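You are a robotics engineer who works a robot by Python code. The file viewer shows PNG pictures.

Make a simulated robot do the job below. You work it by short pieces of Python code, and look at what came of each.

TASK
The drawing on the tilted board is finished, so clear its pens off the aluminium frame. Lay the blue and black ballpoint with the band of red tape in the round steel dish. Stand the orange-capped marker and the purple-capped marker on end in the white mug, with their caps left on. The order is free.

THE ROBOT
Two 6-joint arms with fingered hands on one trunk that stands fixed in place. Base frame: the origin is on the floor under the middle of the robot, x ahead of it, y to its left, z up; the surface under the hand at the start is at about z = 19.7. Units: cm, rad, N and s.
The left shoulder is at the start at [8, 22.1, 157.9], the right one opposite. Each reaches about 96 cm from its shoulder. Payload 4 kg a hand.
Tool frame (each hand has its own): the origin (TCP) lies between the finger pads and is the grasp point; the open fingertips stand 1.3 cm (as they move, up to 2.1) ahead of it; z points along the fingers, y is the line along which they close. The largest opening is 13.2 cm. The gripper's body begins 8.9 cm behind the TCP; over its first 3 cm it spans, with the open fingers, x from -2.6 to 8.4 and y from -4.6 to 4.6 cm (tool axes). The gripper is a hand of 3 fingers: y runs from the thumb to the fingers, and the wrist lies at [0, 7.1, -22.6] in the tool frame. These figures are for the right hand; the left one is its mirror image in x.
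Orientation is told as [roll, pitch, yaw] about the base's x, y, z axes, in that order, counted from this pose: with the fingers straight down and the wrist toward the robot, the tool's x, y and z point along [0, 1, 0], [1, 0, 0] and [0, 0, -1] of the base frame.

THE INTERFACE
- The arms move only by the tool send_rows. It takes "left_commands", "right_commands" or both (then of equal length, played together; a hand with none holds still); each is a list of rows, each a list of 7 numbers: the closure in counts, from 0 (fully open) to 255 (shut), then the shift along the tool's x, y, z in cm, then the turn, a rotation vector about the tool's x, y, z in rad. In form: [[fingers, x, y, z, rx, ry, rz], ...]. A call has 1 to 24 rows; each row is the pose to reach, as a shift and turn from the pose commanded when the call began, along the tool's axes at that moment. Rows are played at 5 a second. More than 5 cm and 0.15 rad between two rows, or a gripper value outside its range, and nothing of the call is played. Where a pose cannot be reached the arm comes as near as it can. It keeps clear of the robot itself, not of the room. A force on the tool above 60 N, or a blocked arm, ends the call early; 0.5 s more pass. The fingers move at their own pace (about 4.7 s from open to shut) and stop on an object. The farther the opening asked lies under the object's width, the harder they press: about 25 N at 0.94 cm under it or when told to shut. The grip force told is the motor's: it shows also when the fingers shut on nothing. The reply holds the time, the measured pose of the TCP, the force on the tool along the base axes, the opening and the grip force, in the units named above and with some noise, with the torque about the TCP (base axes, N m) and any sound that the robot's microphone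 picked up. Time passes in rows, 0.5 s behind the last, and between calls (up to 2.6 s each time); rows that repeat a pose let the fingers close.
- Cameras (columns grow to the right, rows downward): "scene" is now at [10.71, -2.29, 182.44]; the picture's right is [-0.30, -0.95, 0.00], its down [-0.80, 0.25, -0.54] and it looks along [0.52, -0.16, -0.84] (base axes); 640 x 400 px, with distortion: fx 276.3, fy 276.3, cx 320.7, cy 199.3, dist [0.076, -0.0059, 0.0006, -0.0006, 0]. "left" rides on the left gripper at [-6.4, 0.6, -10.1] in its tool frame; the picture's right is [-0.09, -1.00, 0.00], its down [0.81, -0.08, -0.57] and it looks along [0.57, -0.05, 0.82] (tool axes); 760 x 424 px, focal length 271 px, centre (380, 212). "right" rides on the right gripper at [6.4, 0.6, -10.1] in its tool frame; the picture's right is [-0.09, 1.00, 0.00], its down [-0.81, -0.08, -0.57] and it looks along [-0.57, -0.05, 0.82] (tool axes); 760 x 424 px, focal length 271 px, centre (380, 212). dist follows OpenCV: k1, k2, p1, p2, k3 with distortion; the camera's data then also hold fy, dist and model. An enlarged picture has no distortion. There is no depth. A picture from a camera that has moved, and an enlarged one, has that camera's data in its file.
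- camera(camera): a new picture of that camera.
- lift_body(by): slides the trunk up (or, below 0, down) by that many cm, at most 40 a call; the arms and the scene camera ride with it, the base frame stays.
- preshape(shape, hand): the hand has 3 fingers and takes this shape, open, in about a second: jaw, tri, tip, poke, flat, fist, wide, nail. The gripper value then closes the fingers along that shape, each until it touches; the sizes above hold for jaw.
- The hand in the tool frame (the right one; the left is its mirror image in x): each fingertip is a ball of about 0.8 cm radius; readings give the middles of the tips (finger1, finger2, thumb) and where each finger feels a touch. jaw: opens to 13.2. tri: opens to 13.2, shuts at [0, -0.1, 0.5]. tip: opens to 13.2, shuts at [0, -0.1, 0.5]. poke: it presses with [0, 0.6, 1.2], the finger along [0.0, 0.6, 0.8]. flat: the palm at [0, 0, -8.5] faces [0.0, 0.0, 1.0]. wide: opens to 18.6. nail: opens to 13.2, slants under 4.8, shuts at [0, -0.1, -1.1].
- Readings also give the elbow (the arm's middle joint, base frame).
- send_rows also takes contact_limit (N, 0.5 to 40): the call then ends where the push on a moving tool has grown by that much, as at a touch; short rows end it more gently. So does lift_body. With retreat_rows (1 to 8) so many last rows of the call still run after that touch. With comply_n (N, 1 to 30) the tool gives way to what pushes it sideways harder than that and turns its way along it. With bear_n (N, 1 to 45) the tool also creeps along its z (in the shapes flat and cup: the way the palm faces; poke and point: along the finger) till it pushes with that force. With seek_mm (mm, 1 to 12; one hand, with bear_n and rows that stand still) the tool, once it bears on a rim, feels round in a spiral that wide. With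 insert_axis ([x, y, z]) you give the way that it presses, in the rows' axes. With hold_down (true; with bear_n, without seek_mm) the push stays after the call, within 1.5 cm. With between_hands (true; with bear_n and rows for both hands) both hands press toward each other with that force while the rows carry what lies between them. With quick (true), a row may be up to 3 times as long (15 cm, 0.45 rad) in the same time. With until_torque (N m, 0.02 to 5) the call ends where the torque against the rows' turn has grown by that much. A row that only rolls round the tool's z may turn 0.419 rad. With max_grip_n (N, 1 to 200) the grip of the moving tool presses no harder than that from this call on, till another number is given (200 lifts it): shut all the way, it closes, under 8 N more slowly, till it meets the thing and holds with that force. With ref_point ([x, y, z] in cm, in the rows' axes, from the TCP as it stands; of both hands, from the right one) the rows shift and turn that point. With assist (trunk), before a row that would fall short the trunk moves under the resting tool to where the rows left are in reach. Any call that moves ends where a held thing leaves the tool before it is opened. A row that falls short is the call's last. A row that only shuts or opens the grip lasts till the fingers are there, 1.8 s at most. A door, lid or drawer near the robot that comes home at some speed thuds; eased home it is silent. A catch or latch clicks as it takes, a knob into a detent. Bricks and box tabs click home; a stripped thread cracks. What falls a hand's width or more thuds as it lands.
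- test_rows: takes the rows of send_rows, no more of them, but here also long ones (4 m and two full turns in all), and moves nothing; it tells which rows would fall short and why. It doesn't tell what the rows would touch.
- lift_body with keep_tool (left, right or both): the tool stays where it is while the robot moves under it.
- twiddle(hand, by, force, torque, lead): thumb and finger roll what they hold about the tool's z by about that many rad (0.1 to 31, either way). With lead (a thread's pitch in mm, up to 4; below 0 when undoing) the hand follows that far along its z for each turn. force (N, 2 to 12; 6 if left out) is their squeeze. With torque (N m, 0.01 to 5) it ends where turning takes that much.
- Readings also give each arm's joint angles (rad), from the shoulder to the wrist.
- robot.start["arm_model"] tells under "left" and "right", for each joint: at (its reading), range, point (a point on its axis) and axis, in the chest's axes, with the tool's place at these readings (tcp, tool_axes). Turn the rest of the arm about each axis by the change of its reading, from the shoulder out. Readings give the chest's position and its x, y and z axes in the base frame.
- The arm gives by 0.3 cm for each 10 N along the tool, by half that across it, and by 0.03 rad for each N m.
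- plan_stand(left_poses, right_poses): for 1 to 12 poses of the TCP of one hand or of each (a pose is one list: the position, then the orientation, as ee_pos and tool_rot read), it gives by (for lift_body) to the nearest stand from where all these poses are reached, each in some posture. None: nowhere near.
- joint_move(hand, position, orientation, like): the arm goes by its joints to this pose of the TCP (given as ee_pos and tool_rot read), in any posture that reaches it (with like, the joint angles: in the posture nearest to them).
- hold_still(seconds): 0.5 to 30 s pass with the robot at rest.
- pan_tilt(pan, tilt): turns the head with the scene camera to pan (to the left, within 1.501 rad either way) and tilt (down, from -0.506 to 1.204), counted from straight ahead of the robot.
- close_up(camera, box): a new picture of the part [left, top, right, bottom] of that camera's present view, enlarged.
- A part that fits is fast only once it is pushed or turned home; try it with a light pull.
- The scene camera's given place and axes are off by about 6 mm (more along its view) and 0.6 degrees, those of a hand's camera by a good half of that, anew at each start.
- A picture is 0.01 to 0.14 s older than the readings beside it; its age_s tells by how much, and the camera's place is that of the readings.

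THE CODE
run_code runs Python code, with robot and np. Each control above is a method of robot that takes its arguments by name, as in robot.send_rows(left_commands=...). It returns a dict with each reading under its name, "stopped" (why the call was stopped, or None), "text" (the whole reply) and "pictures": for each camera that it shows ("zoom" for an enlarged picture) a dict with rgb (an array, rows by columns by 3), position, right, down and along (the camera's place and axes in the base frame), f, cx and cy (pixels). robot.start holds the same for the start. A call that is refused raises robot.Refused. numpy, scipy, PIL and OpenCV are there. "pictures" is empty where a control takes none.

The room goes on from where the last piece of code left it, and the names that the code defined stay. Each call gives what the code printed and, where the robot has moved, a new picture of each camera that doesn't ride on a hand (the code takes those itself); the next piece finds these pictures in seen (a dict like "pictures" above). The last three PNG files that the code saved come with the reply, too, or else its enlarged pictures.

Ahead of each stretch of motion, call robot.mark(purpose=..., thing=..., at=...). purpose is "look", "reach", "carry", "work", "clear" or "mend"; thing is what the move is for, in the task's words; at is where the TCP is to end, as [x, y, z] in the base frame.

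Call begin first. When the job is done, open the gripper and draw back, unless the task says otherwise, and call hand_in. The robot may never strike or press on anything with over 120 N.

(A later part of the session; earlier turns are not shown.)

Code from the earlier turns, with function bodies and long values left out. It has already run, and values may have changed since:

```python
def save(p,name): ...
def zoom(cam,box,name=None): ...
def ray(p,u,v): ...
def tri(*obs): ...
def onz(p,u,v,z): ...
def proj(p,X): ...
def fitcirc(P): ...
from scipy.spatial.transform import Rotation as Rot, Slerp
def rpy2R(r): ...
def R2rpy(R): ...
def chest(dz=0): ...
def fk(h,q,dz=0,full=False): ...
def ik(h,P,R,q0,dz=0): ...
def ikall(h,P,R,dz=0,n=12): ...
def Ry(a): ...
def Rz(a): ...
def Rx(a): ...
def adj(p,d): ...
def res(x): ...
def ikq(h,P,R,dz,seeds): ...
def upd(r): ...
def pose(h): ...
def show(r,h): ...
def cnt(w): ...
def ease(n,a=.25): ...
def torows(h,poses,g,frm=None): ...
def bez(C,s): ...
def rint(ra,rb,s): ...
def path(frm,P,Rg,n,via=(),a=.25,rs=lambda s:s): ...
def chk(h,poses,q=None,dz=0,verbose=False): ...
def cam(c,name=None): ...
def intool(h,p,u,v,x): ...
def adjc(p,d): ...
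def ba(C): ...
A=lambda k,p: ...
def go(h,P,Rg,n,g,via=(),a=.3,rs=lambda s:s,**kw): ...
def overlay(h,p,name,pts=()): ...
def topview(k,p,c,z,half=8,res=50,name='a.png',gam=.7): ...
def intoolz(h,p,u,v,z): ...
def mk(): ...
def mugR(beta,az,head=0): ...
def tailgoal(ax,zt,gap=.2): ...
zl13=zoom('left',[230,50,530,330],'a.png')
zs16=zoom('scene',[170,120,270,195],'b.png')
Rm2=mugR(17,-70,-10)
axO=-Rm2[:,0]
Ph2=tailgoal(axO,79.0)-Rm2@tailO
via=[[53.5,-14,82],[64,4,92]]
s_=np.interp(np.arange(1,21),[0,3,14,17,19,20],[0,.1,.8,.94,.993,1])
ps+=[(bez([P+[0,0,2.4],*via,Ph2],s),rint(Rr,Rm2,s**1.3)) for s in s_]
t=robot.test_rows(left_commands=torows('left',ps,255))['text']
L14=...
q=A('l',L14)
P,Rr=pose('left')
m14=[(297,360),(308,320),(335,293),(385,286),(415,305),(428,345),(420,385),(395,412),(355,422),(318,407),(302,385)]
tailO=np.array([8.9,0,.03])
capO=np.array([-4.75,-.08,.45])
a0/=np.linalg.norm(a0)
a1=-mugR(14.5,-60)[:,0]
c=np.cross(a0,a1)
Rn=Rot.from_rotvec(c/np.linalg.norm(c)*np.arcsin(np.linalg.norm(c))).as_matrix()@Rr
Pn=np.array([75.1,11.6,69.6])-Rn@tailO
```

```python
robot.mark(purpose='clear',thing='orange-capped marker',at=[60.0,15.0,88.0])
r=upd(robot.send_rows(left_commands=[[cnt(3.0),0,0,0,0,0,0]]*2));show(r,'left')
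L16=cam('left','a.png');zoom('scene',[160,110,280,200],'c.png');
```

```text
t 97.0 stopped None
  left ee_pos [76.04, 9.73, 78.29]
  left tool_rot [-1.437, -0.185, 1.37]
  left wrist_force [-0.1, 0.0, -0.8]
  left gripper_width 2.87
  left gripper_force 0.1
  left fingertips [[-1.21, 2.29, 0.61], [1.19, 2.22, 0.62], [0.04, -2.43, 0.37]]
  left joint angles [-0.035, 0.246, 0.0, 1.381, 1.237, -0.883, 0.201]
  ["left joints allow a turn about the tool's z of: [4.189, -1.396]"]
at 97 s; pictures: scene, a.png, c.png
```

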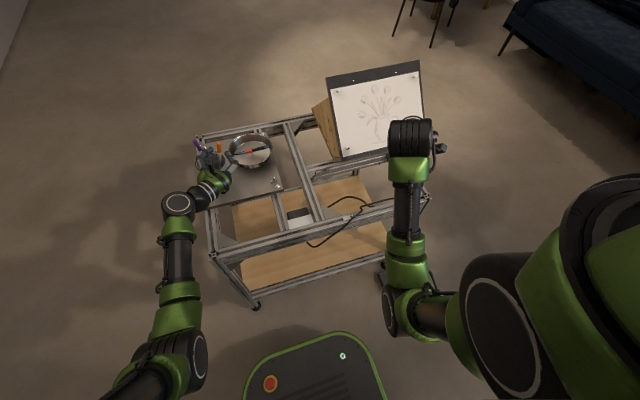

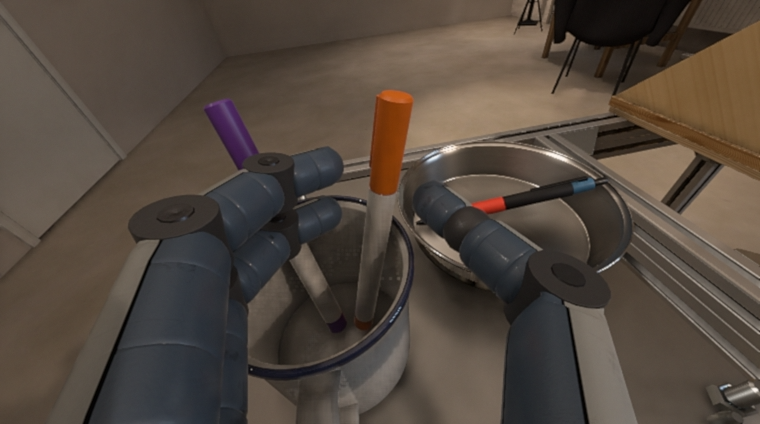

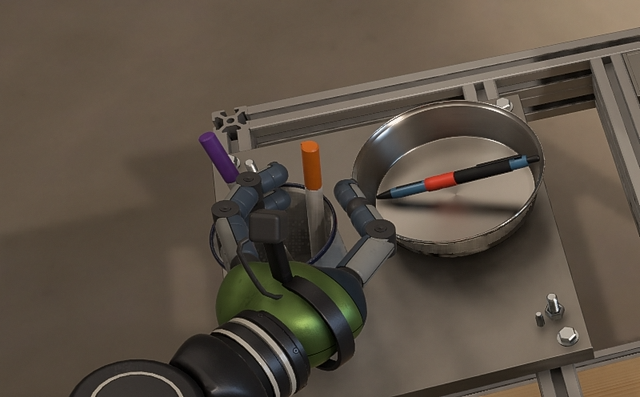

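```python
P,Rr=pose('left')
ps=path((P,Rr),[60,15,88],Rr,20,via=[P-Rr[:,2]*7-Rr[:,0]*3],a=.3)
gl=[cnt(3.0)]*6+[0]*14
lr=torows('left',ps,gl);rr=[[0,0,0,0,0,0,0]]*20
t=robot.test_rows(left_commands=lr,right_commands=rr)['text'];print(t)
if 'fall short' not in t:
    r=upd(robot.send_rows(left_commands=lr,right_commands=rr));show(r,'left');show(r,'right')
    cam('left','a.png');zoom('scene',[175,115,295,195],'b.png');zoom('scene',[180,50,450,320],'c.png')
```

```text
every row is in reach
left fingertips at the last pose, as now bent (base frame): [[61.1, 16.9, 89.4], [60.9, 17.4, 87.1], [59.9, 12.6, 87.4]]
right fingertips at the last pose, as now bent (base frame): [[49.8, -38.5, 85.0], [51.4, -36.6, 85.0], [53.6, -40.0, 86.3]]
t 102.2 stopped None
  left ee_pos [60.0, 15.21, 87.86]
  left tool_rot [-1.435, -0.185, 1.369]
  left wrist_force [-0.4, 0.7, 0.2]
  left gripper_width 13.11
  left gripper_force 0.1
  left fingertips [[-1.21, 7.34, 0.49], [1.17, 7.4, 0.5], [0.02, -7.4, 0.39]]
  left joint angles [0.12, -0.141, 0.0, 2.114, 1.11, -1.161, 0.506]
  ["left joints allow a turn about the tool's z of: [4.189, -1.571]", "right joints allow a turn about the tool's z of: [1.047, -0.175]"]
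t 102.2 stopped None
  right ee_pos [51.98, -38.66, 85.99]
  right tool_rot [0.001, 0.28, 2.446]
  right wrist_force [0.8, -0.5, 0.1]
  right gripper_width 13.09
  right gripper_force 0.0
  right fingertips [[1.19, 7.38, 0.48], [-1.24, 7.4, 0.51], [-0.05, -7.6, 0.41]]
  right joint angles [0.237, 0.133, 0.0, 2.26, -0.38, -1.473, -2.834]
  ["left joints allow a turn about the tool's z of: [4.189, -1.571]", "right joints allow a turn about the tool's z of: [1.047, -0.175]"]
at 102 s; pictures: scene, a.png, b.png, c.png
```

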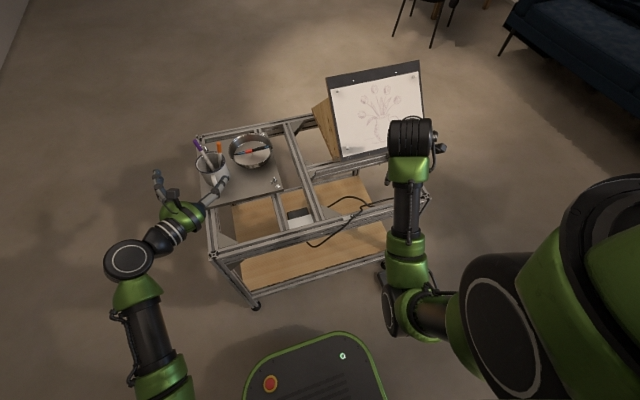

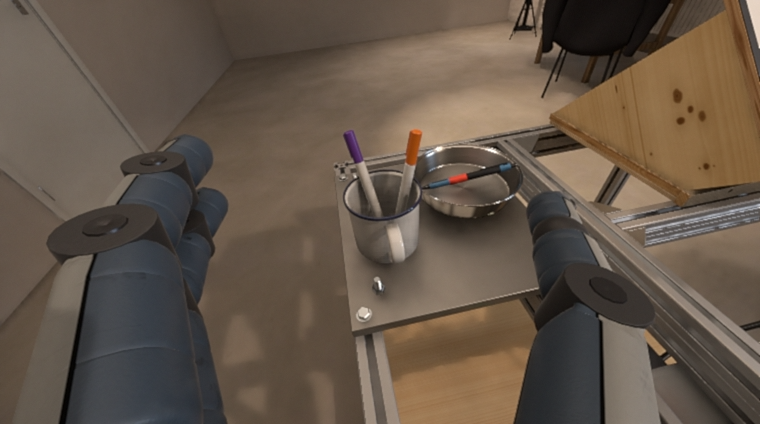

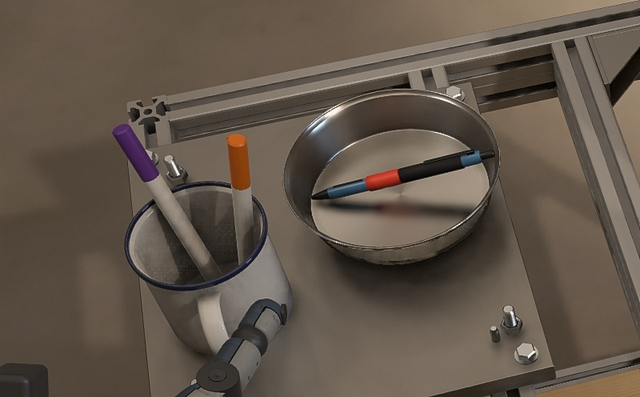

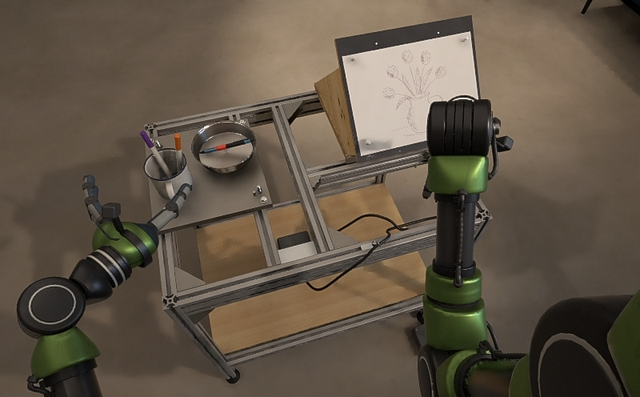

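```python
za=zoom('left',[405,135,535,225],'a.png');zb_=zoom('scene',[222,128,280,174],'b.png')
```

```text
at 102 s; pictures: a.png, b.png
```

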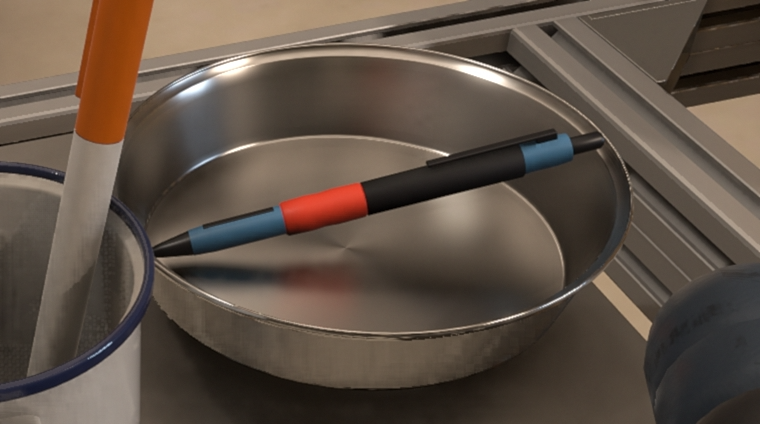

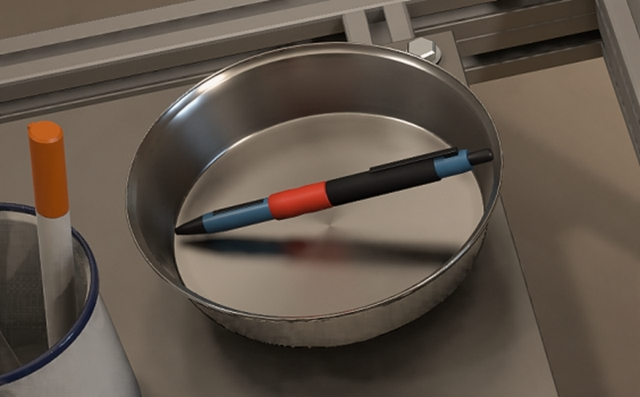

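Request:
hand_in()

```text
Handed in.
```

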